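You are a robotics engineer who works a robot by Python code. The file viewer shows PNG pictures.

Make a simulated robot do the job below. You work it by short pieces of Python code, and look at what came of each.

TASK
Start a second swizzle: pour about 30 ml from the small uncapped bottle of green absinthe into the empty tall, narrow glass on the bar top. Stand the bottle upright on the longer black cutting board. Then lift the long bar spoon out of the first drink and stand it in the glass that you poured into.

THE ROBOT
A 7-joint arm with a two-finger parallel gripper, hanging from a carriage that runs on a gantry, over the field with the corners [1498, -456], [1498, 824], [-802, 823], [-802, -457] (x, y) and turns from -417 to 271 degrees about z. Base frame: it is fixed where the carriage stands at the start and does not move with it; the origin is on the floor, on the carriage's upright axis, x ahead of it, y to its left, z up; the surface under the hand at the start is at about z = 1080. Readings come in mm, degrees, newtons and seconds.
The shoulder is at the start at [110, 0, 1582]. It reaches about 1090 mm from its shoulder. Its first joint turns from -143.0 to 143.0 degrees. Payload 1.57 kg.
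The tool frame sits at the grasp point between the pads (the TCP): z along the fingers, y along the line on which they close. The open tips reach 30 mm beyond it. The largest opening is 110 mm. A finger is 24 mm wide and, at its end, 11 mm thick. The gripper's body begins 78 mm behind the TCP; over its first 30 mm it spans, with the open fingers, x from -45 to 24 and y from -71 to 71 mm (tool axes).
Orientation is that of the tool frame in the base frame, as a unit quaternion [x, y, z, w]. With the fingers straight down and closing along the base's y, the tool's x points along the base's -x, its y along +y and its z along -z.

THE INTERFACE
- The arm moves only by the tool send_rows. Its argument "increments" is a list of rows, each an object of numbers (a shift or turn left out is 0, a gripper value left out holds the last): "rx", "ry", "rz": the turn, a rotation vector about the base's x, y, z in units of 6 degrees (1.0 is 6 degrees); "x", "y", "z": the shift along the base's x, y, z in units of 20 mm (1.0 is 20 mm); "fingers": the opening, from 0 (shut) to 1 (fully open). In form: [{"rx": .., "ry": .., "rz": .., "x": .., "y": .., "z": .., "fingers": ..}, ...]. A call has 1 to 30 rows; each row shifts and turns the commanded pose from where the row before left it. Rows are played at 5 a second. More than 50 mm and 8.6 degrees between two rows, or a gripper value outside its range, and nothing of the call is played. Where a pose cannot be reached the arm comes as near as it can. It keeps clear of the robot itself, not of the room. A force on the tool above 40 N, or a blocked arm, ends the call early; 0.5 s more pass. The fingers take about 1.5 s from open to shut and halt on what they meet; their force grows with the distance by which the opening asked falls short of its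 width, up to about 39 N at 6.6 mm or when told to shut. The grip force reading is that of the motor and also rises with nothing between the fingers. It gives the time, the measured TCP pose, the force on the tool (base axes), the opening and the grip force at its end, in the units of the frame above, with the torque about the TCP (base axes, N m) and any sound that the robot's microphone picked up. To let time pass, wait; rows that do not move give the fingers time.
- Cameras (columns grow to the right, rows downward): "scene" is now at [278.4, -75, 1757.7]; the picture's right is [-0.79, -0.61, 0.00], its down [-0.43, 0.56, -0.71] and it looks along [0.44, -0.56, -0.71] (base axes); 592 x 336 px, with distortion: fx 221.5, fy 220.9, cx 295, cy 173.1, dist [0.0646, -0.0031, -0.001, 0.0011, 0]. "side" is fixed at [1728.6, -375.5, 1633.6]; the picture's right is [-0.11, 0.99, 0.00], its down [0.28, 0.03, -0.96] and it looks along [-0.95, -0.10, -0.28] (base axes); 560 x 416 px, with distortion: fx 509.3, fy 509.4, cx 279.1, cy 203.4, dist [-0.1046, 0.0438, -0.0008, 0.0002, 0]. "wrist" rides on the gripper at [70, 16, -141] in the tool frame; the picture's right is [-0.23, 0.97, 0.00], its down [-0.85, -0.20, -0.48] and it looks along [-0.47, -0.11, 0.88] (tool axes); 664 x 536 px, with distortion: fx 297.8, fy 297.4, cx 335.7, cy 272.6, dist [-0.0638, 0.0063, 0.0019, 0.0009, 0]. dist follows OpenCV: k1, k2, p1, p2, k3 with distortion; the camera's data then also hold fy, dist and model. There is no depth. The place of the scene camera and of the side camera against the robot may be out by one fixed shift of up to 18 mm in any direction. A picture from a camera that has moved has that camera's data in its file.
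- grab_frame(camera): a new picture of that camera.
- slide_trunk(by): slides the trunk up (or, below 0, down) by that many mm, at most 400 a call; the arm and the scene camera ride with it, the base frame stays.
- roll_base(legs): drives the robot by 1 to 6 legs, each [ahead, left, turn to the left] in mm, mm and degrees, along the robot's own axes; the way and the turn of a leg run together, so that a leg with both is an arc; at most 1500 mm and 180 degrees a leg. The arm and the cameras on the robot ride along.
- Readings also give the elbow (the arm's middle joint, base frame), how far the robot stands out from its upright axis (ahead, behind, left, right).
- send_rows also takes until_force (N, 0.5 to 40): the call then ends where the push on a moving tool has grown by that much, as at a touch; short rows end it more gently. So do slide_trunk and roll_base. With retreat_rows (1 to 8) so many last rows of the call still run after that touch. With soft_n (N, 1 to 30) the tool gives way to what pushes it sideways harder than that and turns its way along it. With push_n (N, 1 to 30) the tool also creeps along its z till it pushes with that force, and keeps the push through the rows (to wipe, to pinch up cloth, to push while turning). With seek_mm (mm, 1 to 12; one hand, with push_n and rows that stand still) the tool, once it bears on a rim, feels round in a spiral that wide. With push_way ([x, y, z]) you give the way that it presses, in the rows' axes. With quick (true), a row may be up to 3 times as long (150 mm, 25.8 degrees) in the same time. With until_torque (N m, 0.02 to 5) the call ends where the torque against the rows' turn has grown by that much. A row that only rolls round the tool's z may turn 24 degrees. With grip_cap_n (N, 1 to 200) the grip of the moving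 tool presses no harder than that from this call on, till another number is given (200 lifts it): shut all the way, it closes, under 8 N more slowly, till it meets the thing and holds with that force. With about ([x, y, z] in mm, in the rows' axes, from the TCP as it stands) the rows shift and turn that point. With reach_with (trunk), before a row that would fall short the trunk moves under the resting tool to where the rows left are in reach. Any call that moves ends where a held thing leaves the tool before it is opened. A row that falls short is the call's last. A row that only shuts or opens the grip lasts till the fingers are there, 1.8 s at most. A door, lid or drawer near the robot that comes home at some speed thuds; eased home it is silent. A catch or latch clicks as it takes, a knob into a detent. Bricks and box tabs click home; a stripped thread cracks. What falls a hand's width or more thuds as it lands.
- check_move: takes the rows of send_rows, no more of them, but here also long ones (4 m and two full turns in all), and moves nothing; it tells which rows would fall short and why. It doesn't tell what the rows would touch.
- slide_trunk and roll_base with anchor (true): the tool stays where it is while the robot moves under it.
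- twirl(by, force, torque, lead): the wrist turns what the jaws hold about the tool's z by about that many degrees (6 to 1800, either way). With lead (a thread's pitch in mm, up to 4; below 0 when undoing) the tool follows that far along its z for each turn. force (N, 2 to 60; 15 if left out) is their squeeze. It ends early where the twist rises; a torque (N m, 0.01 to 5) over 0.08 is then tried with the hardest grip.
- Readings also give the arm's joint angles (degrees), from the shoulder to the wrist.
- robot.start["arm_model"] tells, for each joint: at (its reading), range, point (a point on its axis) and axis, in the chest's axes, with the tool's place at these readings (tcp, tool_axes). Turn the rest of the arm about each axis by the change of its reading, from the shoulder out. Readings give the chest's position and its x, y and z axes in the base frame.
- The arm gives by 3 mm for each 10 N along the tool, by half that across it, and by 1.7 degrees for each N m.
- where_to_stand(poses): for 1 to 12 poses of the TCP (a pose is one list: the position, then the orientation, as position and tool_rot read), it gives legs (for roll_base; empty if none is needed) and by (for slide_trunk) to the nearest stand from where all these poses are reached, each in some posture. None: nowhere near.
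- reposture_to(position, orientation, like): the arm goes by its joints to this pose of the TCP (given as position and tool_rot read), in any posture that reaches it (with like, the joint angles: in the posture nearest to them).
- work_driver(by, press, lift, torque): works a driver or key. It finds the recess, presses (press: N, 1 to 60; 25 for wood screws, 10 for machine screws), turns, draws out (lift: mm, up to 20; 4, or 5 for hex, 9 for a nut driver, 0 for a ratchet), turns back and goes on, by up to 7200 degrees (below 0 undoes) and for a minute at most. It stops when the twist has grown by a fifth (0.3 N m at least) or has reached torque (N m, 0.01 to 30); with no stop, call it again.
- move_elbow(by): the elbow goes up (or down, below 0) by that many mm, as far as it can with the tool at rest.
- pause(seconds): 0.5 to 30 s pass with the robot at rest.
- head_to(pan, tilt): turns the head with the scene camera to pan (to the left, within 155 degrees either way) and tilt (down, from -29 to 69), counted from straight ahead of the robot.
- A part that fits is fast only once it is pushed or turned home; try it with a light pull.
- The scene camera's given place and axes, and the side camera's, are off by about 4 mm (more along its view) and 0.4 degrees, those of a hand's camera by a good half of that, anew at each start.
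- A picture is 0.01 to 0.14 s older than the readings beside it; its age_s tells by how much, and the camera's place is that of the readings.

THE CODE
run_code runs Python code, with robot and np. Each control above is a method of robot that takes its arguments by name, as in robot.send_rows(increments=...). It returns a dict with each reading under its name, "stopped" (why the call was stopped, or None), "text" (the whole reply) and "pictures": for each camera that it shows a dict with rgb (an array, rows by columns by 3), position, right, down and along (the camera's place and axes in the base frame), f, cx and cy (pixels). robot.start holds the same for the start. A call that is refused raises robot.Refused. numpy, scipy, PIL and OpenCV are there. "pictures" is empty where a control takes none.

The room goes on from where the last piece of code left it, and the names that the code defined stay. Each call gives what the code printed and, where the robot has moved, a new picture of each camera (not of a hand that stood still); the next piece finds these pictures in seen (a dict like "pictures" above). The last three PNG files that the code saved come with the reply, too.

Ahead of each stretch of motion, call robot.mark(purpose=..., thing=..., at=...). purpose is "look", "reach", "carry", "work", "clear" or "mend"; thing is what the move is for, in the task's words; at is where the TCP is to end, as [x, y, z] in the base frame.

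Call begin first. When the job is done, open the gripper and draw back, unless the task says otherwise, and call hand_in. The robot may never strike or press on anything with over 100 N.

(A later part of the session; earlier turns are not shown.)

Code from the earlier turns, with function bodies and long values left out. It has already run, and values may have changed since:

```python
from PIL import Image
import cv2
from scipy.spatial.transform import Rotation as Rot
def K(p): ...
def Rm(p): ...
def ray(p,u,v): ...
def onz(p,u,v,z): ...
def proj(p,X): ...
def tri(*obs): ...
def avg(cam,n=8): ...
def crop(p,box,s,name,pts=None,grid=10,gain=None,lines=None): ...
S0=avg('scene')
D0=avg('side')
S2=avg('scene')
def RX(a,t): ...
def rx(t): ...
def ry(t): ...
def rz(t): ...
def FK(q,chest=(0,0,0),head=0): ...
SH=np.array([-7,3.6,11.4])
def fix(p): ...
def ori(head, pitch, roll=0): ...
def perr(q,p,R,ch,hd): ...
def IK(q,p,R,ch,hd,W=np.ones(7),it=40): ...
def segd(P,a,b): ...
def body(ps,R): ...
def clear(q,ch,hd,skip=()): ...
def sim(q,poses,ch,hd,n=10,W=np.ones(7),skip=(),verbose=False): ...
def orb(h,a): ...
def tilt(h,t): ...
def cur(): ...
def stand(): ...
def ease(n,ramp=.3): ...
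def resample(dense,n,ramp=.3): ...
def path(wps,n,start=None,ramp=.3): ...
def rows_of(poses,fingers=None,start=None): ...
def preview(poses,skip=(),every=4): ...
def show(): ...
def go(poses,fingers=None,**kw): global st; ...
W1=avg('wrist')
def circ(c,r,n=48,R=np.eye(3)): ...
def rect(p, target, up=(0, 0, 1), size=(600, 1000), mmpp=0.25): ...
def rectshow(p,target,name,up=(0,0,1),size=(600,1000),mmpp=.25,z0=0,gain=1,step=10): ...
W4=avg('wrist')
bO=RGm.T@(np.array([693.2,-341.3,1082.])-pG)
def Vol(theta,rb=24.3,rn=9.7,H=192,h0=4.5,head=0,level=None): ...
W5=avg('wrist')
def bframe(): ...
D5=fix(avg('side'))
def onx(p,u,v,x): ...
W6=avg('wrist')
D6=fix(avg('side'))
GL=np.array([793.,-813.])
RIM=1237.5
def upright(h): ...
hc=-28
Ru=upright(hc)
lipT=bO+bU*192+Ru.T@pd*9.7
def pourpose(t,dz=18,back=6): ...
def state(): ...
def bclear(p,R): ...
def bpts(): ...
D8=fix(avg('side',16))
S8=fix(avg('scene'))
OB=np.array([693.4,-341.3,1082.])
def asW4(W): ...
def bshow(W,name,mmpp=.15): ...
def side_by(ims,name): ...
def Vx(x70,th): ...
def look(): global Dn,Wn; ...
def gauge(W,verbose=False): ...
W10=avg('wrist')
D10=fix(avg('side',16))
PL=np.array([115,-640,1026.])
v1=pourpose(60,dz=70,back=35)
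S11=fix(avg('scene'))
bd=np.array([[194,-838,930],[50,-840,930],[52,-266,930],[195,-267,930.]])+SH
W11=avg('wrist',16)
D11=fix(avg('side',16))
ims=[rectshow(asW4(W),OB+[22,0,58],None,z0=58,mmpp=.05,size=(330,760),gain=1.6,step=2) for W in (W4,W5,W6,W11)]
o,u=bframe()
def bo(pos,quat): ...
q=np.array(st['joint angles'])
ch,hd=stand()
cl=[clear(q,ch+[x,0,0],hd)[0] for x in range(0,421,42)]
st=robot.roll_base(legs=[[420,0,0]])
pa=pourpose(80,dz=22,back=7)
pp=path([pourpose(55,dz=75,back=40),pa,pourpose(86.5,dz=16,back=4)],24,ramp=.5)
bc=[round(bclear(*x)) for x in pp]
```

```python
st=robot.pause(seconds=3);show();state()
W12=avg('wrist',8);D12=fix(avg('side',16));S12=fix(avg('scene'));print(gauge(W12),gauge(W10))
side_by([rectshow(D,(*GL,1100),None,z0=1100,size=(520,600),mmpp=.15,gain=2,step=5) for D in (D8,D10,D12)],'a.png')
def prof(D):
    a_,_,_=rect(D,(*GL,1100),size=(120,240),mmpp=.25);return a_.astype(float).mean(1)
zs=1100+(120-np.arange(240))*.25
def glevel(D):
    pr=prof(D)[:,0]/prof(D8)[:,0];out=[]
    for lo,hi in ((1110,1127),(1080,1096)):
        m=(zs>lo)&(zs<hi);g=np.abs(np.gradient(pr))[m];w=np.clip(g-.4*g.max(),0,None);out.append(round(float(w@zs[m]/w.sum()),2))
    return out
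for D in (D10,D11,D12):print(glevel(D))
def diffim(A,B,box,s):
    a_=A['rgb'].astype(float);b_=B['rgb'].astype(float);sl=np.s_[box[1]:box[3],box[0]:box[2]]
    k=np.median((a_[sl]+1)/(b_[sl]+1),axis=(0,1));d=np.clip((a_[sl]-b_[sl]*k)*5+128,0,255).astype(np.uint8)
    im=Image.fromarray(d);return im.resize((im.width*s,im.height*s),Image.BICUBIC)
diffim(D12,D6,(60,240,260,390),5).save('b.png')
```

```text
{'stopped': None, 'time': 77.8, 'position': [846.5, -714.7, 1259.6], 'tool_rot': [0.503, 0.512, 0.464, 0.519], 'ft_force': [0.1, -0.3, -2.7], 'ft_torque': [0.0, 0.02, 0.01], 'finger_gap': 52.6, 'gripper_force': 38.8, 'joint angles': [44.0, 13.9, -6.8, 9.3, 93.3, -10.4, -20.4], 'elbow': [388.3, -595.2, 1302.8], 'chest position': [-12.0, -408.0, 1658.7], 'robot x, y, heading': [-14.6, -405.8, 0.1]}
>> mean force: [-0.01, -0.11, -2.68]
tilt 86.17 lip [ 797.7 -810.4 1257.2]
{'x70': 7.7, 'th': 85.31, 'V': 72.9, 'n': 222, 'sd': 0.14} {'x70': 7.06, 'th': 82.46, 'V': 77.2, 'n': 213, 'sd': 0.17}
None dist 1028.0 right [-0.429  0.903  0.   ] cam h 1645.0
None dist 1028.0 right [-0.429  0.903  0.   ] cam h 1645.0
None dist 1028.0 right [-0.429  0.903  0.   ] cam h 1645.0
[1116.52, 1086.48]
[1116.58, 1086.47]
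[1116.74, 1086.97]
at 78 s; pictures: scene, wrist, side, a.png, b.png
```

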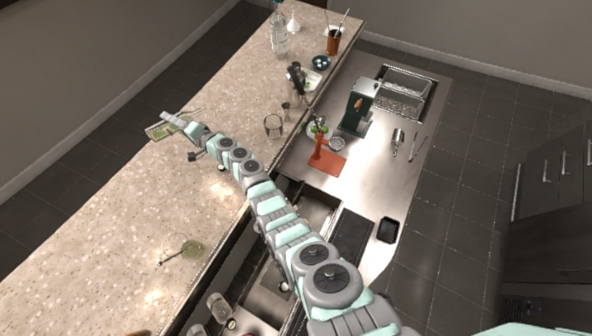

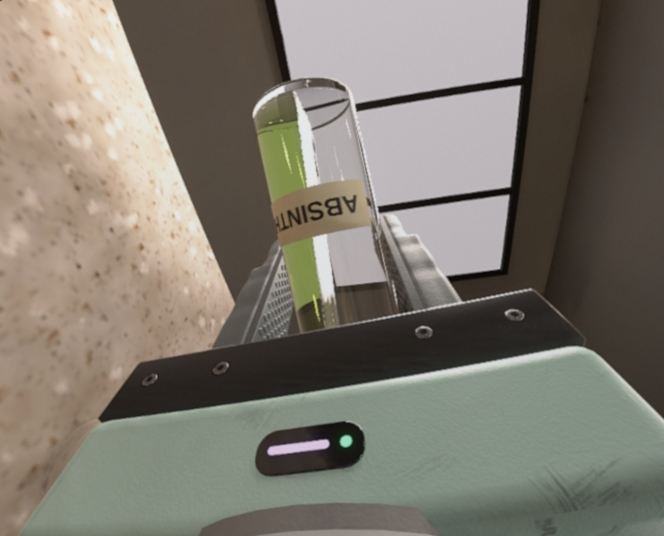

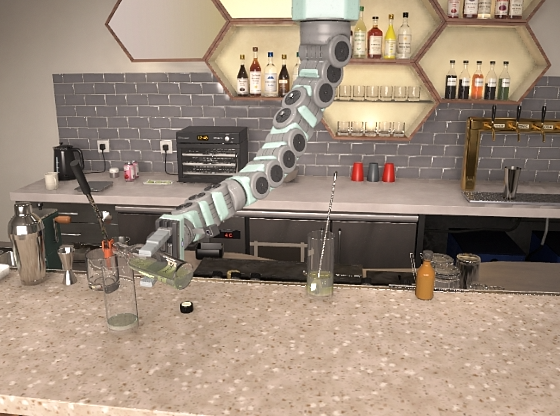

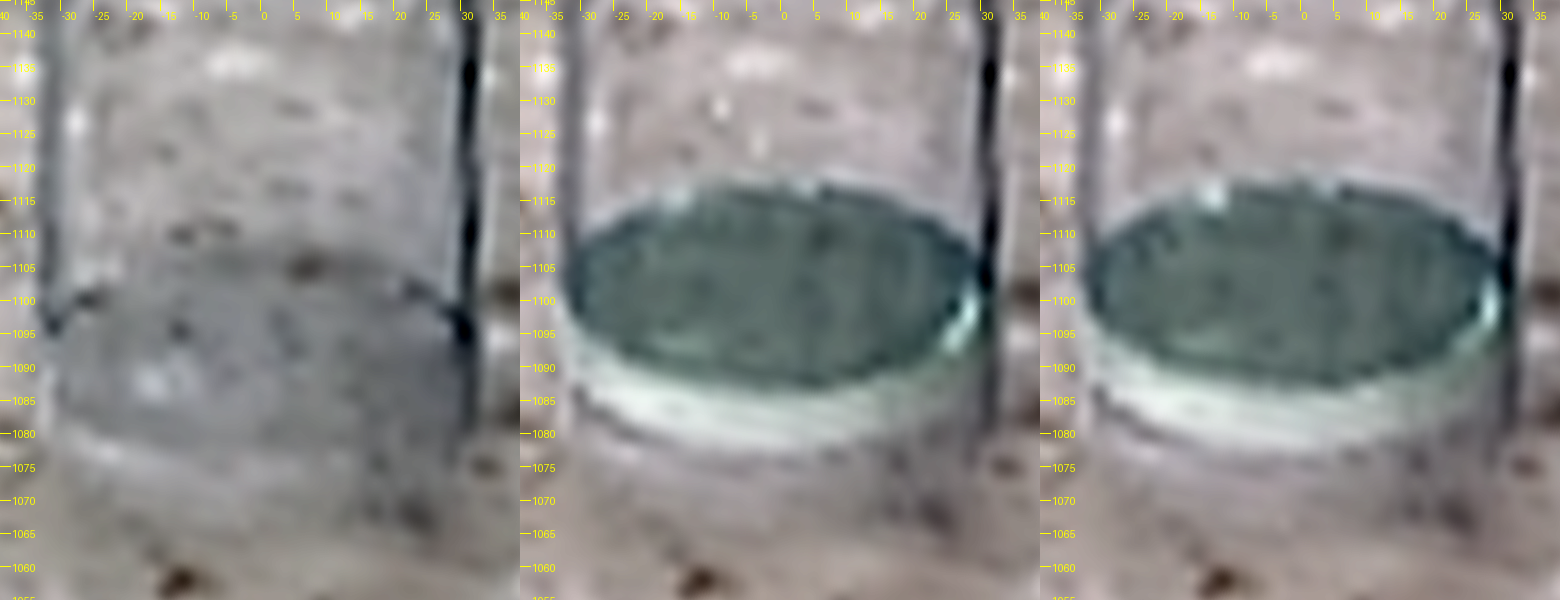

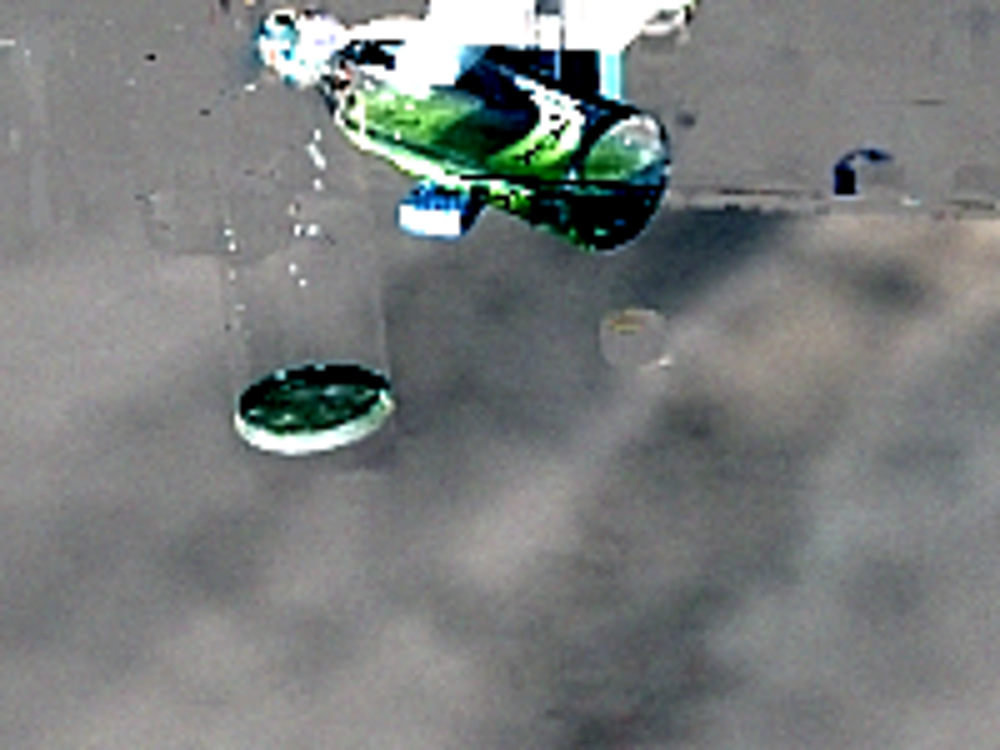

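```python
L0=np.mean(glevel(D12))
pp=path([pourpose(89.8,dz=15,back=4)],10,ramp=.5)
go(pp+[pp[-1]]*2);state()
tcmd=89.8;hist=[]
for i in range(14):
    Dn=fix(robot.grab_frame(camera='side')['pictures']['side']);gl=glevel(Dn);add=(np.mean(gl)-L0)*2.95
    g=gauge(robot.grab_frame(camera='wrist')['pictures']['wrist']);hist.append(add);print(st['time'],round(tcmd,2),gl,round(add,1),g)
    if add>=2.8 or g['V']<66.5:break
    if len(hist)>=3 and hist[-1]-hist[-3]<0.8 and tcmd<90.8:
        tcmd+=0.3;p,R=cur();Rn=tilt(hc,0.3)@R;hist=[]
        st=robot.send_rows(increments=rows_of([(p+R@lipT-Rn@lipT,Rn)])+[{}])
    else:
        st=robot.pause(seconds=0.5)
pp=path([pourpose(83.5,dz=18,back=4)],6,ramp=.4)
go(pp);state()
st=robot.pause(seconds=4);show();state()
W13=avg('wrist');D13=fix(avg('side',16));print(gauge(W13),glevel(D13),(np.mean(glevel(D13))-L0)*2.95)
side_by([rectshow(D,(*GL,1100),None,z0=1100,size=(520,600),mmpp=.15,gain=2,step=5) for D in (D8,D10,D13)],'a.png')
diffim(D13,D8,(60,240,260,390),5).save('b.png')
print(np.c_[zs,prof(D13)[:,1]/prof(D8)[:,1],prof(D13)[:,1]][30:235:4].round(2))
```

```text
{'stopped': None, 'time': 80.3, 'position': [841.5, -713.4, 1261.1], 'tool_rot': [0.512, 0.486, 0.486, 0.515], 'ft_force': [0.5, 0.5, -3.4], 'ft_torque': [-0.03, -0.03, 0.0], 'finger_gap': 52.6, 'gripper_force': 38.2, 'joint angles': [45.5, 13.7, -7.6, 9.1, 97.5, -10.6, -22.4], 'elbow': [385.5, -593.5, 1299.1], 'chest position': [-12.0, -408.0, 1658.7], 'robot x, y, heading': [-14.6, -405.8, 0.1]}
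>> mean force: [-0.1, -0.28, -2.57]
>> joints allow a turn about the tool's z of: [250.0, -150.0]
off [-2.3  0.9 -0.6] [ 0.24 -0.39 -0.37]
tilt 90.19 lip [ 792.  -808.3 1251.2]
80.3 89.8 [1116.44, 1087.04] -0.3 {'x70': 8.08, 'th': 90.32, 'V': 72.4, 'n': 242, 'sd': 0.09}
81.9 89.8 [1119.68, 1088.29] 6.3 {'x70': 8.14, 'th': 90.32, 'V': 72.0, 'n': 242, 'sd': 0.08}
{'stopped': None, 'time': 84.9, 'position': [844.3, -713.9, 1252.2], 'tool_rot': [0.5, 0.526, 0.445, 0.525], 'ft_force': [-0.1, 0.3, -1.9], 'ft_torque': [-0.06, 0.04, 0.02], 'finger_gap': 52.6, 'gripper_force': 38.6, 'joint angles': [43.0, 13.7, -6.3, 9.7, 90.3, -10.1, -19.2], 'elbow': [385.6, -596.0, 1299.5], 'chest position': [-12.0, -408.0, 1658.6], 'robot x, y, heading': [-14.6, -405.8, 0.1]}
>> joints allow a turn about the tool's z of: [250.0, -150.0]
off [ 0.3  0.  -0.7] [-0.03  0.16 -0.33]
tilt 83.4 lip [ 794.7 -809.2 1255. ]
{'stopped': None, 'time': 89.1, 'position': [844.4, -713.9, 1252.2], 'tool_rot': [0.5, 0.526, 0.445, 0.525], 'ft_force': [0.1, 0.0, -2.5], 'ft_torque': [-0.03, 0.06, -0.01], 'finger_gap': 52.6, 'gripper_force': 38.6, 'joint angles': [42.9, 13.7, -6.3, 9.8, 90.2, -10.1, -19.2], 'elbow': [385.6, -596.0, 1299.5], 'chest position': [-12.0, -408.0, 1658.7], 'robot x, y, heading': [-14.6, -405.8, 0.1]}
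>> mean force: [0.16, 0.06, -2.68]
tilt 83.4 lip [ 794.8 -809.2 1255. ]
{'x70': 7.93, 'th': 82.52, 'V': 72.0, 'n': 239, 'sd': 0.21} [1118.4, 1087.82] 3.7022500000003222
None dist 1028.0 right [-0.429  0.903  0.   ] cam h 1645.0
None dist 1028.0 right [-0.429  0.903  0.   ] cam h 1645.0
None dist 1028.0 right [-0.429  0.903  0.   ] cam h 1645.0
[[1.1225e+03 9.9000e-01 1.6014e+02]
 [1.1215e+03 1.0100e+00 1.6227e+02]
 [1.1205e+03 1.0100e+00 1.6381e+02]
 [1.1195e+03 9.8000e-01 1.6058e+02]
 [1.1185e+03 9.3000e-01 1.5120e+02]
 [1.1175e+03 8.7000e-01 1.3966e+02]
 [1.1165e+03 8.4000e-01 1.3231e+02]
 [1.1155e+03 8.4000e-01 1.3125e+02]
 [1.1145e+03 8.4000e-01 1.3278e+02]
 [1.1135e+03 8.2000e-01 1.3217e+02]
 [1.1125e+03 8.1000e-01 1.2868e+02]
 [1.1115e+03 8.1000e-01 1.2498e+02]
 [1.1105e+03 8.2000e-01 1.2318e+02]
 [1.1095e+03 8.4000e-01 1.2343e+02]
 [1.1085e+03 8.6000e-01 1.2530e+02]
 [1.1075e+03 8.9000e-01 1.2730e+02]
 [1.1065e+03 9.3000e-01 1.2844e+02]
 [1.1055e+03 9.6000e-01 1.2852e+02]
 [1.1045e+03 9.6000e-01 1.2763e+02]
 [1.1035e+03 9.2000e-01 1.2652e+02]
 [1.1025e+03 8.9000e-01 1.2605e+02]
 [1.1015e+03 8.7000e-01 1.2648e+02]
 [1.1005e+03 8.7000e-01 1.2700e+02]
 [1.0995e+03 8.8000e-01 1.2681e+02]
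 [1.0985e+03 8.8000e-01 1.2666e+02]
 [1.0975e+03 8.9000e-01 1.2784e+02]
 [1.0965e+03 9.2000e-01 1.2993e+02]
 [1.0955e+03 9.3000e-01 1.3137e+02]
 [1.0945e+03 9.4000e-01 1.3181e+02]
 [1.0935e+03 9.4000e-01 1.3149e+02]
 [1.0925e+03 9.2000e-01 1.3047e+02]
 [1.0915e+03 8.9000e-01 1.2835e+02]
 [1.0905e+03 8.8000e-01 1.2758e+02]
 [1.0895e+03 8.9000e-01 1.3172e+02]
 [1.0885e+03 9.6000e-01 1.4266e+02]
 [1.0875e+03 1.0600e+00 1.5695e+02]
 [1.0865e+03 1.1400e+00 1.6884e+02]
 [1.0855e+03 1.1800e+00 1.7492e+02]
 [1.0845e+03 1.1900e+00 1.7648e+02]
 [1.0835e+03 1.2000e+00 1.7648e+02]
 [1.0825e+03 1.2100e+00 1.7699e+02]
 [1.0815e+03 1.2300e+00 1.7777e+02]
 [1.0805e+03 1.2400e+00 1.7728e+02]
 [1.0795e+03 1.2200e+00 1.7408e+02]
 [1.0785e+03 1.1600e+00 1.6722e+02]
 [1.0775e+03 1.0800e+00 1.5832e+02]
 [1.0765e+03 1.0000e+00 1.5071e+02]
 [1.0755e+03 9.6000e-01 1.4726e+02]
 [1.0745e+03 9.6000e-01 1.4780e+02]
 [1.0735e+03 9.7000e-01 1.4974e+02]
 [1.0725e+03 9.8000e-01 1.5018e+02]
 [1.0715e+03 9.8000e-01 1.4868e+02]]
at 89 s; pictures: scene, wrist, side, a.png, b.png
```

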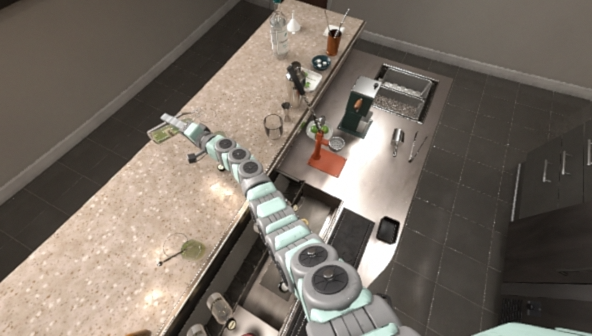

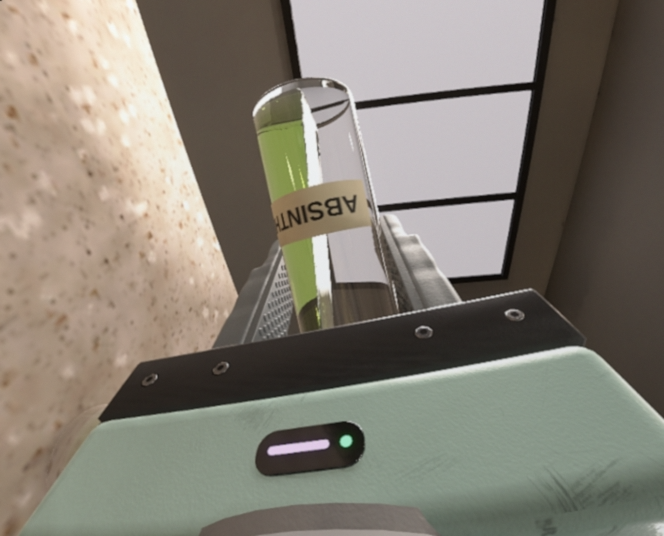

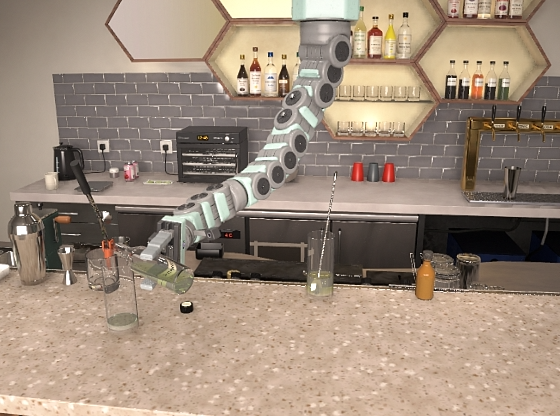

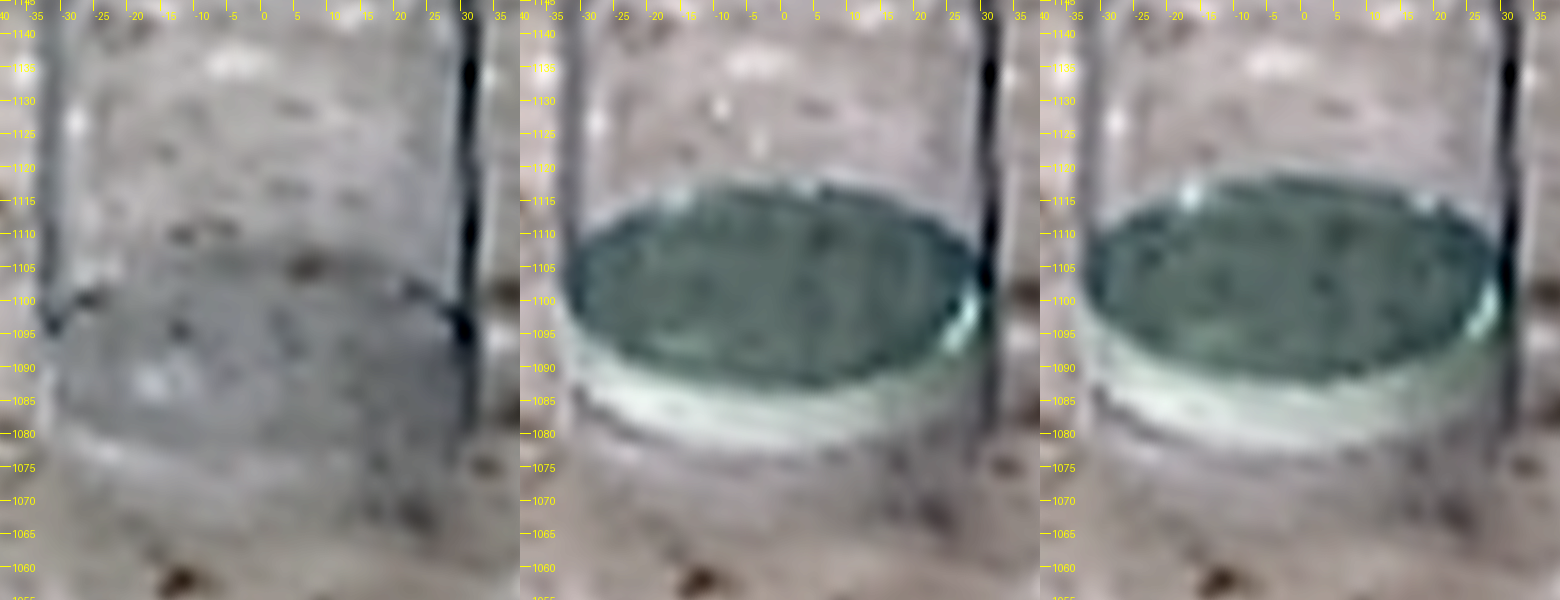

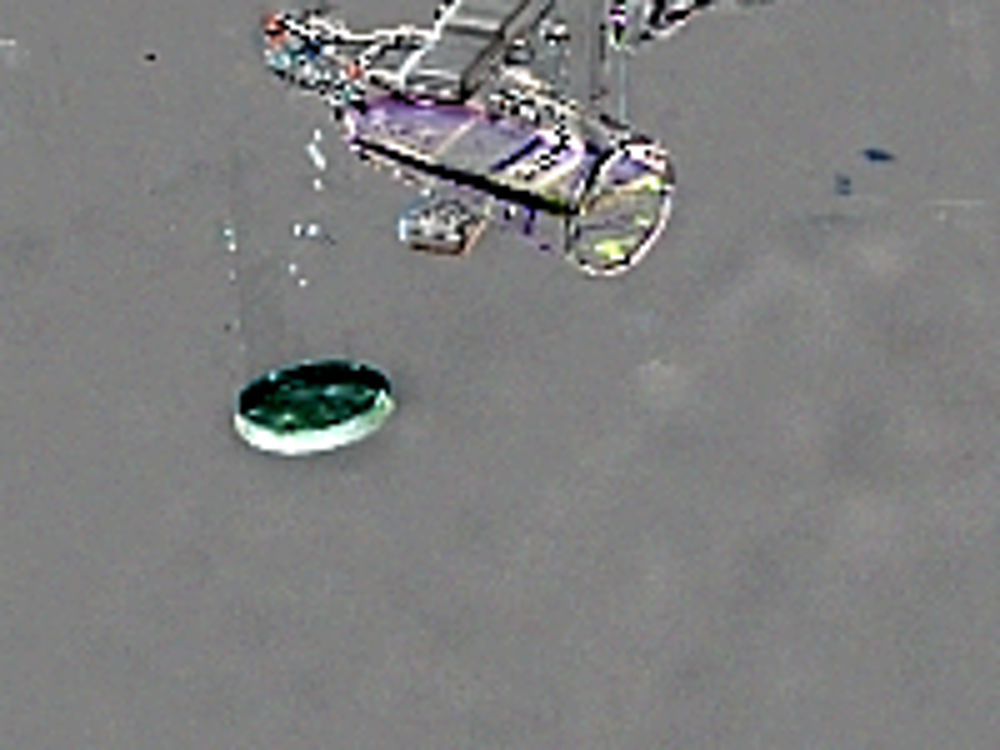

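```python
pp=path([pourpose(60,dz=70,back=35),((795,-670,1280),Ru)],19,ramp=.35);preview(pp,every=6);bc=[round(bclear(*x)) for x in pp];print(bc)
assert min(bc)>=8
robot.mark(purpose="carry",thing="bottle to the longer black cutting board",at=PL.tolist())
go(pp);state()
assert st['stopped'] is None and np.linalg.norm(cur()[0]-pp[-1][0])<8
q=np.array(st['joint angles']);ch,hd=stand();cl=[clear(q,ch+[x,0,0],hd)[0] for x in range(0,-431,-43)];print(cl)
assert min(cl)[0]>30
st=robot.roll_base(legs=[[-415,0,0]]);show()
assert st['stopped'] is None
pp=path([((170,-648,1170),Ru),(PL+[0,0,25],Ru)],17);preview(pp,every=4)
go(pp);state()
W14=avg('wrist');D14=fix(avg('side'));S14=fix(avg('scene'))
ims=[rectshow(asW4(W),OB+[22,0,58],None,z0=58,mmpp=.05,size=(330,760),gain=1.6,step=2) for W in (W4,W6,W11,W14)]
side_by(ims,'a.png')
crop(D14,(180,190,340,290),7,'b.png',pts=proj(D14,circ((115,-640,941),27,16)))
```

```text
max step 8.890024785117307 6.482050386166402
every row is in reach
0 [ 845. -714. 1252.] [ 43.  14.  -6.  10.  91. -10. -20.] 0.1 [(23, 'glass2'), (93, 'top'), (119, 'edge')]
6 [ 854. -694. 1263.] [ 27.  13.   1.  15.  49. -10.  11.] 0.0 [(49, 'glass2'), (116, 'top'), (157, 'glass1')]
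12 [ 827. -675. 1276.] [ 11.  11.   9.  20.  10. -16.  27.] 0.0 [(49, 'glass2'), (126, 'spoon'), (134, 'glass1')]
18 [ 795. -670. 1280.] [  4.   9.  13.  23.  -1. -19.  25.] 0.0 [(58, 'glass2'), (100, 'spoon'), (120, 'glass1')]
[12, 15, 20, 27, 37, 47, 55, 63, 71, 78, 83, 87, 88, 88, 86, 85, 83, 83, 82]
{'stopped': None, 'time': 93.4, 'position': [794.6, -670.2, 1281.3], 'tool_rot': [0.205, 0.821, -0.131, 0.516], 'ft_force': [-1.0, 0.0, -3.1], 'ft_torque': [0.03, 0.0, -0.02], 'finger_gap': 52.6, 'gripper_force': 39.2, 'joint angles': [-2.9, 8.5, 19.9, 21.8, 7.2, -18.9, 32.1], 'elbow': [372.0, -545.1, 1335.8], 'chest position': [-11.9, -408.0, 1658.7], 'robot x, y, heading': [-14.6, -405.8, 0.1]}
>> joints allow a turn about the tool's z of: [180.0, -220.0]
off [-0.4 -0.2  1.3] [ 0.26  0.35 -0.17]
tilt 0.44 lip [ 792.1 -679.8 1388.3]
[(58, 'glass2'), (71, 'glass2'), (96, 'glass2'), (128, 'glass2'), (142, 'glass1'), (151, 'glass1'), (168, 'glass1'), (176, 'top'), (189, 'edge'), (208, 'edge'), (227, 'rail')]
{'stopped': None, 'time': 96.3, 'position': [376.3, -668.7, 1281.4], 'tool_rot': [0.203, 0.822, -0.129, 0.516], 'ft_force': [0.3, -0.9, -3.1], 'ft_torque': [-0.01, 0.0, 0.02], 'finger_gap': 52.6, 'gripper_force': 39.3, 'joint angles': [-2.9, 8.5, 19.8, 21.8, 7.2, -18.9, 32.2], 'elbow': [-44.6, -545.0, 1335.5], 'chest position': [-431.1, -408.8, 1659.0], 'robot x, y, heading': [-433.2, -409.0, 0.1]}
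max step 29.848052155542746 0.0872417743973608
every row is in reach
0 [ 374. -669. 1281.] [ -3.   8.  20.  22.   7. -19.  32.] 0.0 [(226, 'edge'), (227, 'rail'), (238, 'glass1')]
4 [ 298. -662. 1260.] [  4.   4.  21.  27.   7. -21.  38.] 0.0 [(206, 'rail'), (223, 'muddler'), (262, 'edge')]
8 [ 197. -651. 1198.] [ 12.  -2.  20.  30.   1. -18.  44.] 0.0 [(177, 'muddler'), (184, 'rail'), (227, 'top')]
12 [ 131. -643. 1101.] [ 11.  -6.  15.  28. -16. -13.  50.] 0.0 [(130, 'top'), (146, 'muddler'), (176, 'rail')]
16 [ 115. -640. 1051.] [ 11.  -6.  10.  25. -26.  -9.  51.] 0.0 [(80, 'top'), (140, 'muddler'), (178, 'rail')]
{'stopped': None, 'time': 100.5, 'position': [115.2, -639.0, 1053.2], 'tool_rot': [0.202, 0.82, -0.132, 0.519], 'ft_force': [-0.4, -0.4, -2.8], 'ft_torque': [-0.01, -0.01, 0.0], 'finger_gap': 52.6, 'gripper_force': 38.5, 'joint angles': [13.3, -5.7, 9.3, 25.4, -23.2, -8.7, 45.6], 'elbow': [-309.4, -484.1, 1203.6], 'chest position': [-431.5, -408.8, 1659.0], 'robot x, y, heading': [-433.7, -409.0, 0.1]}
>> joints allow a turn about the tool's z of: [300.0, -300.0]
off [0.2 1.  2.2] [-0.1   0.08  0.07]
tilt 0.13 lip [ 112.2 -648.  1160.2]
None dist 160.2 right [-0.992 -0.124  0.   ] cam h 82.2
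None dist 160.2 right [-0.992 -0.124  0.   ] cam h 82.2
None dist 160.2 right [-0.992 -0.124  0.   ] cam h 82.2
None dist 160.2 right [-0.992 -0.124  0.   ] cam h 82.2
at 101 s; pictures: scene, wrist, side, a.png, b.png
```

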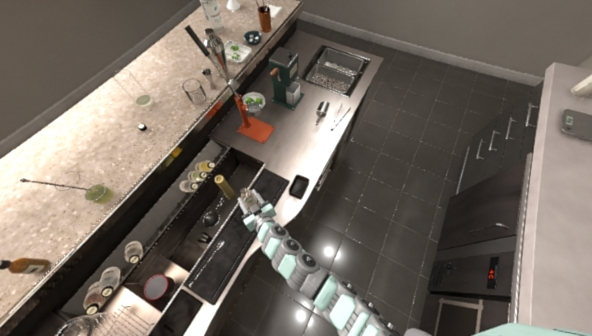

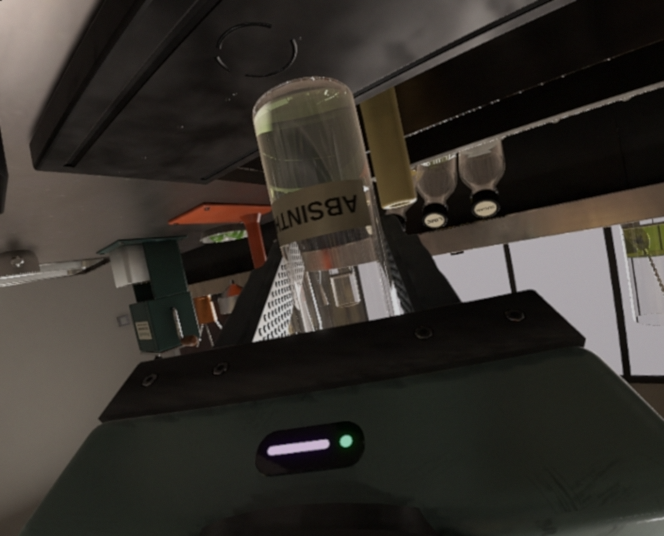

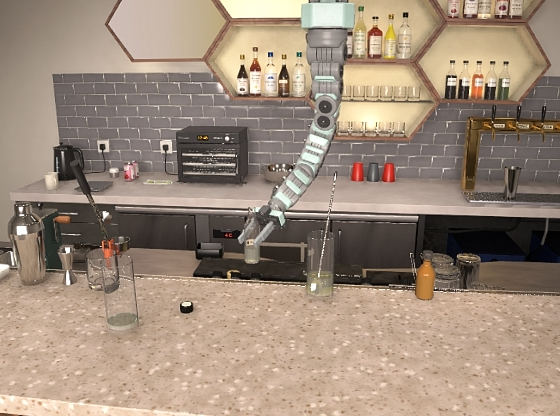

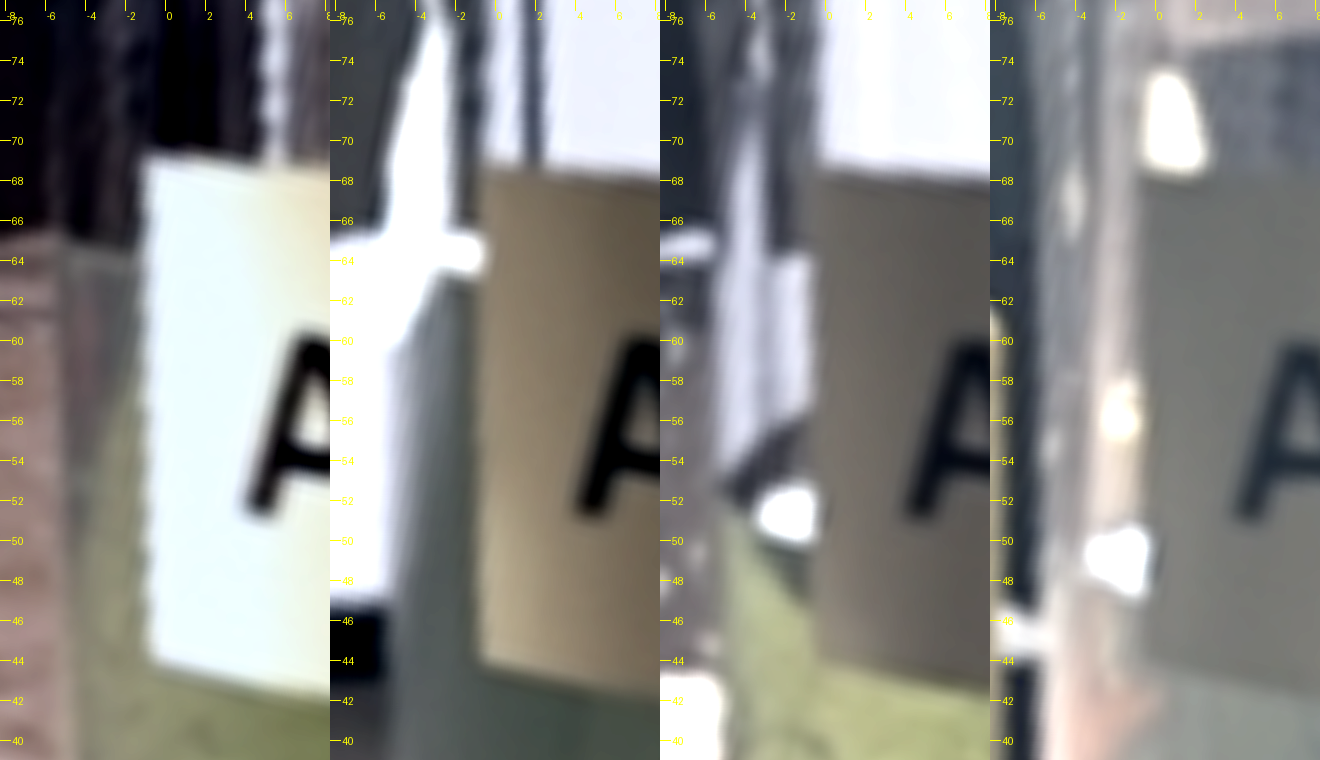

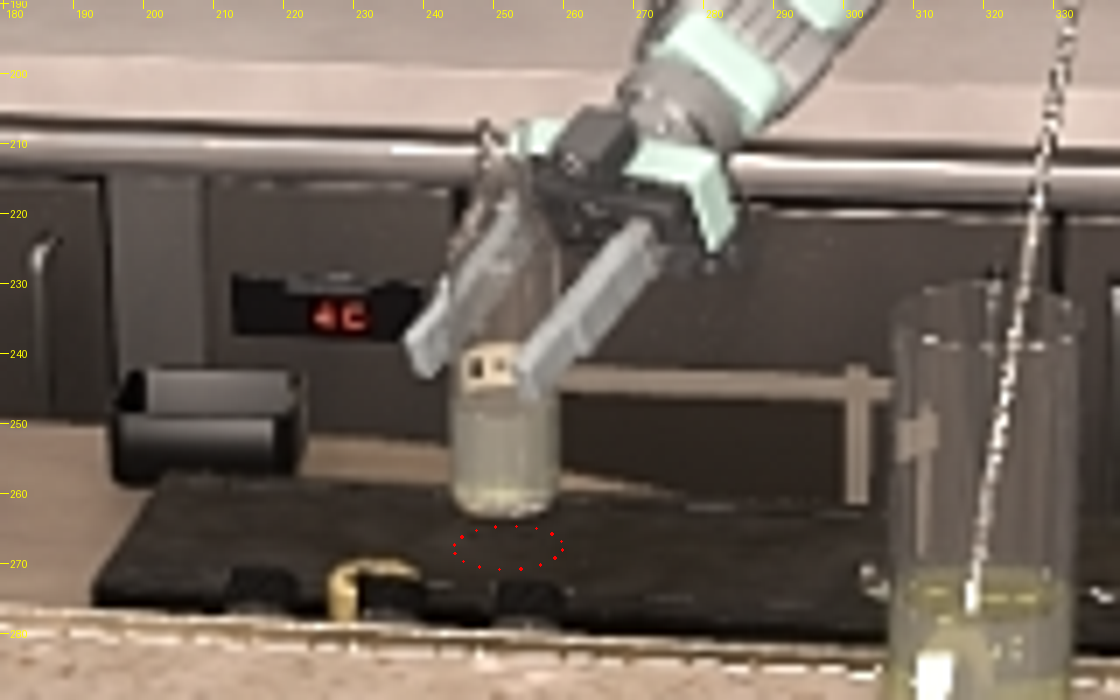

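```python
print(onz(W14,32,165,941),onz(W14,205,182,941),onz(W14,560,5,941),onz(W14,100,0,941))
st=robot.send_rows(increments=[{'z':-0.25}]*3+[{'z':-0.15}]*2+[{'z':-0.08}]*14,until_force=3.0);show();state()
```

```text
[  40.01296717 -824.50261734  941.        ] [ 182.88621586 -828.45193213  941.        ] [ 188.67932411 -514.90756825  941.        ] [  33.03343182 -660.80566231  941.        ]
{'stopped': "stopped in row 8: the force on the tool changed by as much as was asked; the commanded pose now lies on the row's line, as far along as the tool got", 'time': 102.7, 'position': [116.3, -639.6, 1032.0], 'tool_rot': [0.201, 0.82, -0.131, 0.519], 'ft_force': [0.5, 0.8, -2.2], 'ft_torque': [0.01, 0.02, -0.01], 'finger_gap': 52.6, 'gripper_force': 38.7, 'joint angles': [14.8, -5.1, 7.1, 23.9, -26.8, -6.9, 44.8], 'elbow': [-305.2, -468.5, 1191.5], 'chest position': [-431.6, -408.8, 1658.9], 'robot x, y, heading': [-433.7, -409.0, 0.1]}
>> joints allow a turn about the tool's z of: [330.0, -340.0]
>> stopped in row 8: the force on the tool changed by as much as was asked; the commanded pose now lies on the row's line, as far along as the tool got
tilt 0.09 lip [ 113.3 -648.6 1139. ]
at 103 s; pictures: scene, wrist, side
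```

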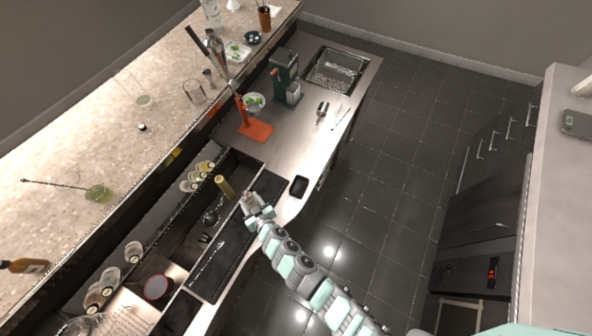

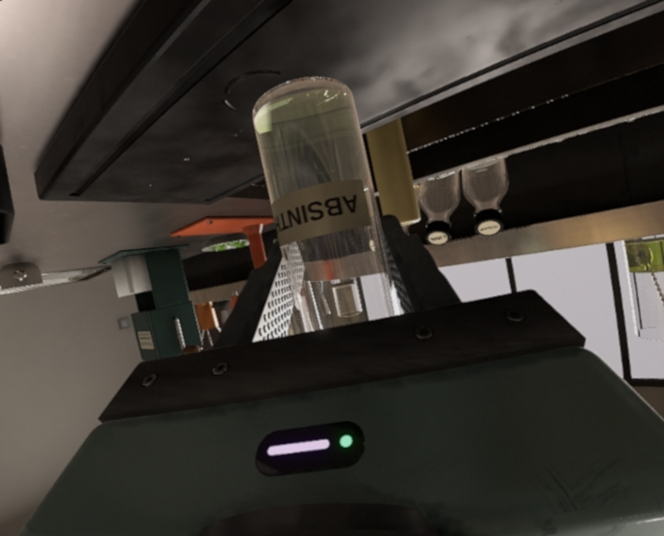

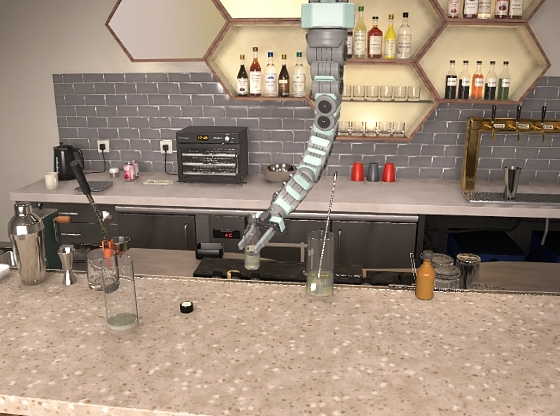

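```python
W15=avg('wrist');D15=fix(avg('side'))
def br(p,k=2.5):
    q=dict(p);q['rgb']=np.clip(p['rgb'].astype(float)*k,0,255).astype(np.uint8);return q
crop(br(W14),(20,0,320,210),4,'a.png',grid=20);crop(br(W15),(20,0,320,210),4,'b.png',grid=20)
# plane sweep between the two wrist pictures
gx,gy=np.meshgrid(np.arange(40,130,.4),np.arange(-830,-675,.4))
def ortho(W,z):
    m=proj(W,np.c_[gx.ravel(),gy.ravel(),np.full(gx.size,z)]).reshape(*gx.shape,2).astype(np.float32)
    a_=cv2.remap(W['rgb'].astype(np.float32).mean(2),m[...,0],m[...,1],cv2.INTER_CUBIC);ok=(m[...,0]<245)&(m[...,1]>8)
    return a_-cv2.GaussianBlur(a_,(0,0),6),ok
for z in range(932,954,2):
    A,o1=ortho(W14,z);B,o2=ortho(W15,z);m=cv2.erode((o1&o2).astype(np.uint8),np.ones((21,21)))>0;print(z,round(np.corrcoef(A[m],B[m])[0,1],3))
print(tri((W15,34,174),(fix(S2),421.7,131),(D15,202,257.5)),W14['position'],W15['position'])
```

```text
932 0.103
934 0.174
936 0.263
938 0.387
940 0.555
942 0.713
944 0.85
946 0.896
948 0.739
950 0.423
952 0.166
(array([  40.7, -837.6,  932.6]), [10.7, 5.6, 6.6]) [ -15.6 -551.4 1049.6] [ -14.9 -552.2 1027.9]
at 103 s; pictures: a.png, b.png
```

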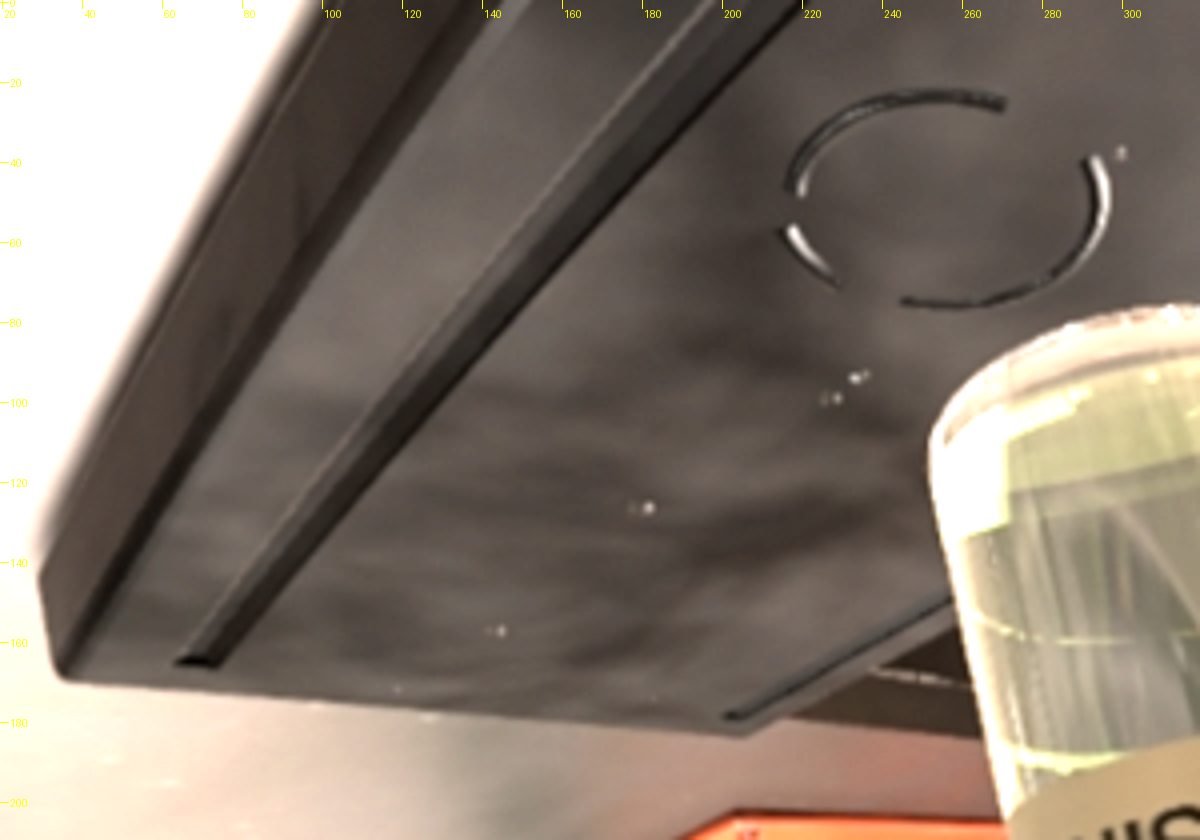

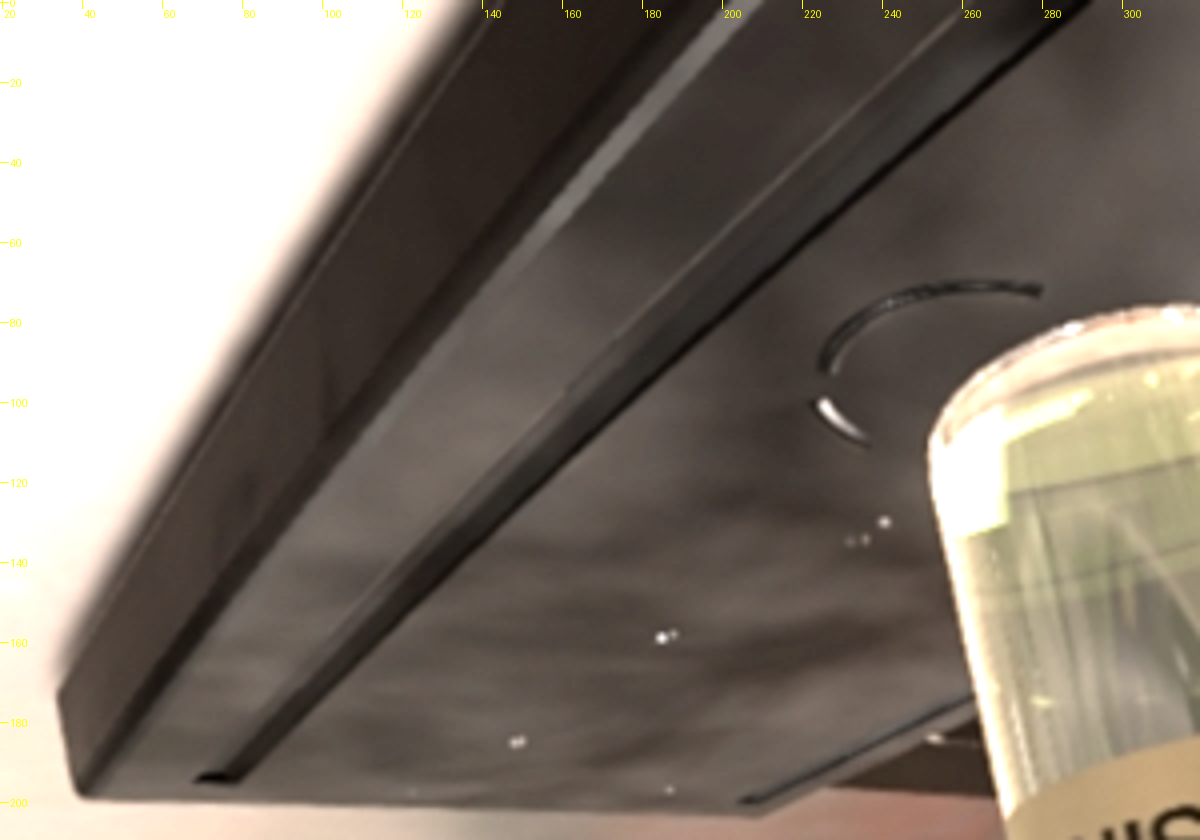

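```python
st=robot.send_rows(increments=[{'z':-0.04},{'z':-0.03},{},{},{}]);show();state()
from scipy.optimize import least_squares
def fitline(obs,x0):
    def res(x):
        a_=np.array([x[0],x[1],x0[4]]);b_=np.array([x[2],x[3],x0[5]]);dd=b_-a_;out=[]
        for p,u,v in obs:
            o,d=ray(p,u,v);n=np.cross(dd,d);out.append((a_-o)@n/np.linalg.norm(n))
        return out
    s=least_squares(res,x0[:4]);a_=np.r_[s.x[:2],x0[4]];b_=np.r_[s.x[2:],x0[5]];d=(b_-a_)/np.linalg.norm(b_-a_)
    print(a_.round(1),b_.round(1),'lean',np.degrees(np.arccos(d[2])).round(1),'az',np.degrees(np.arctan2(d[1],d[0])).round(1),np.round(s.fun,1));return a_,d
sobs=[(S8,165.3,264.3),(S8,189,249.7),(W1,156,237),(W1,5,466),(D10,335.2,172.5),(D10,318.2,274),(fix(S0),291.5,177.7),(fix(S0),283,206)]
sA,sD=fitline(sobs,[590,-402,512,-366,1130,1374])
```

```text
{'stopped': None, 'time': 103.7, 'position': [116.3, -639.6, 1032.2], 'tool_rot': [0.2, 0.821, -0.13, 0.519], 'ft_force': [0.3, -0.2, -3.2], 'ft_torque': [0.01, -0.01, -0.01], 'finger_gap': 52.6, 'gripper_force': 38.4, 'joint angles': [14.9, -5.1, 7.1, 23.9, -26.8, -6.9, 44.8], 'elbow': [-305.2, -468.5, 1191.5], 'chest position': [-431.6, -408.8, 1659.0], 'robot x, y, heading': [-433.7, -409.0, 0.1]}
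>> mean force: [-0.2, -0.03, -2.71]
>> joints allow a turn about the tool's z of: [330.0, -340.0]
tilt 0.12 lip [ 113.5 -648.7 1139.2]
[ 589.  -401.5 1130. ] [ 510.7 -365.8 1374. ] lean 19.4 az 155.5 [-0.5 -0.5 -0.9  0.1 -0.7  0.4 -0.9  0.7]
at 104 s; pictures: scene, wrist, side
```

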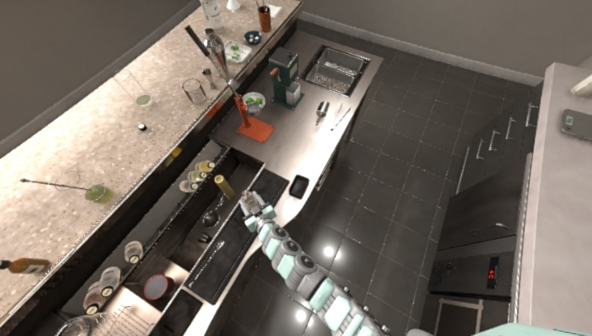

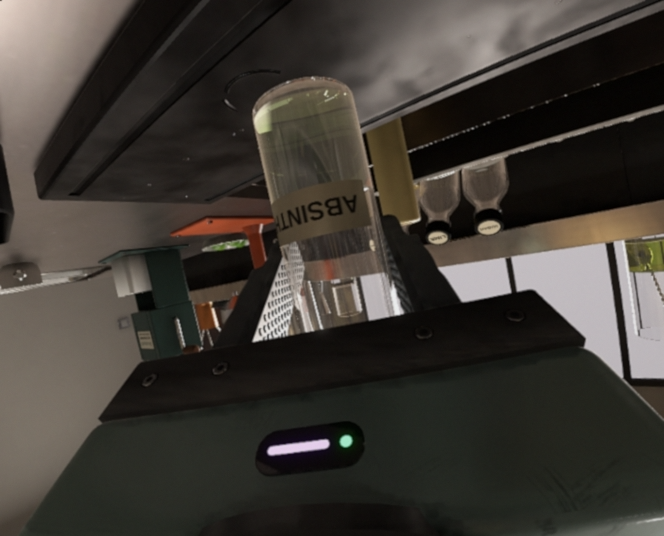

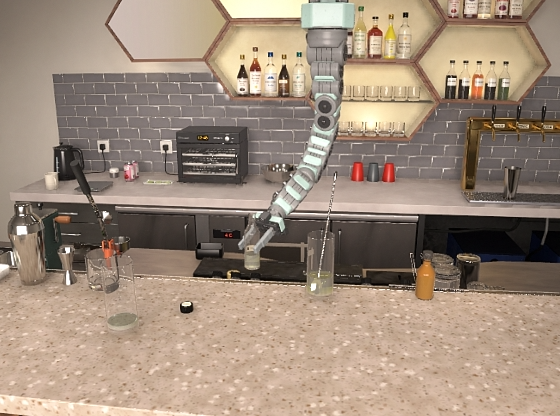

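```python
st=robot.send_rows(increments=[{'z':-0.05},{'z':-0.05},{'z':-0.03},{},{},{}],until_force=10);show();state()
```

```text
{'stopped': None, 'time': 105.1, 'position': [116.3, -640.6, 1030.6], 'tool_rot': [0.203, 0.82, -0.132, 0.519], 'ft_force': [-0.3, -0.2, -0.2], 'ft_torque': [0.0, -0.05, 0.02], 'finger_gap': 52.6, 'gripper_force': 38.4, 'joint angles': [15.0, -5.0, 7.0, 23.7, -26.9, -6.7, 44.8], 'elbow': [-303.0, -468.7, 1191.4], 'chest position': [-431.5, -408.9, 1659.0], 'robot x, y, heading': [-433.7, -409.0, 0.1]}
>> mean force: [0.01, -0.23, -0.62]
>> joints allow a turn about the tool's z of: [330.0, -340.0]
tilt 0.07 lip [ 113.3 -649.7 1137.6]
at 105 s; pictures: scene, wrist, side
```

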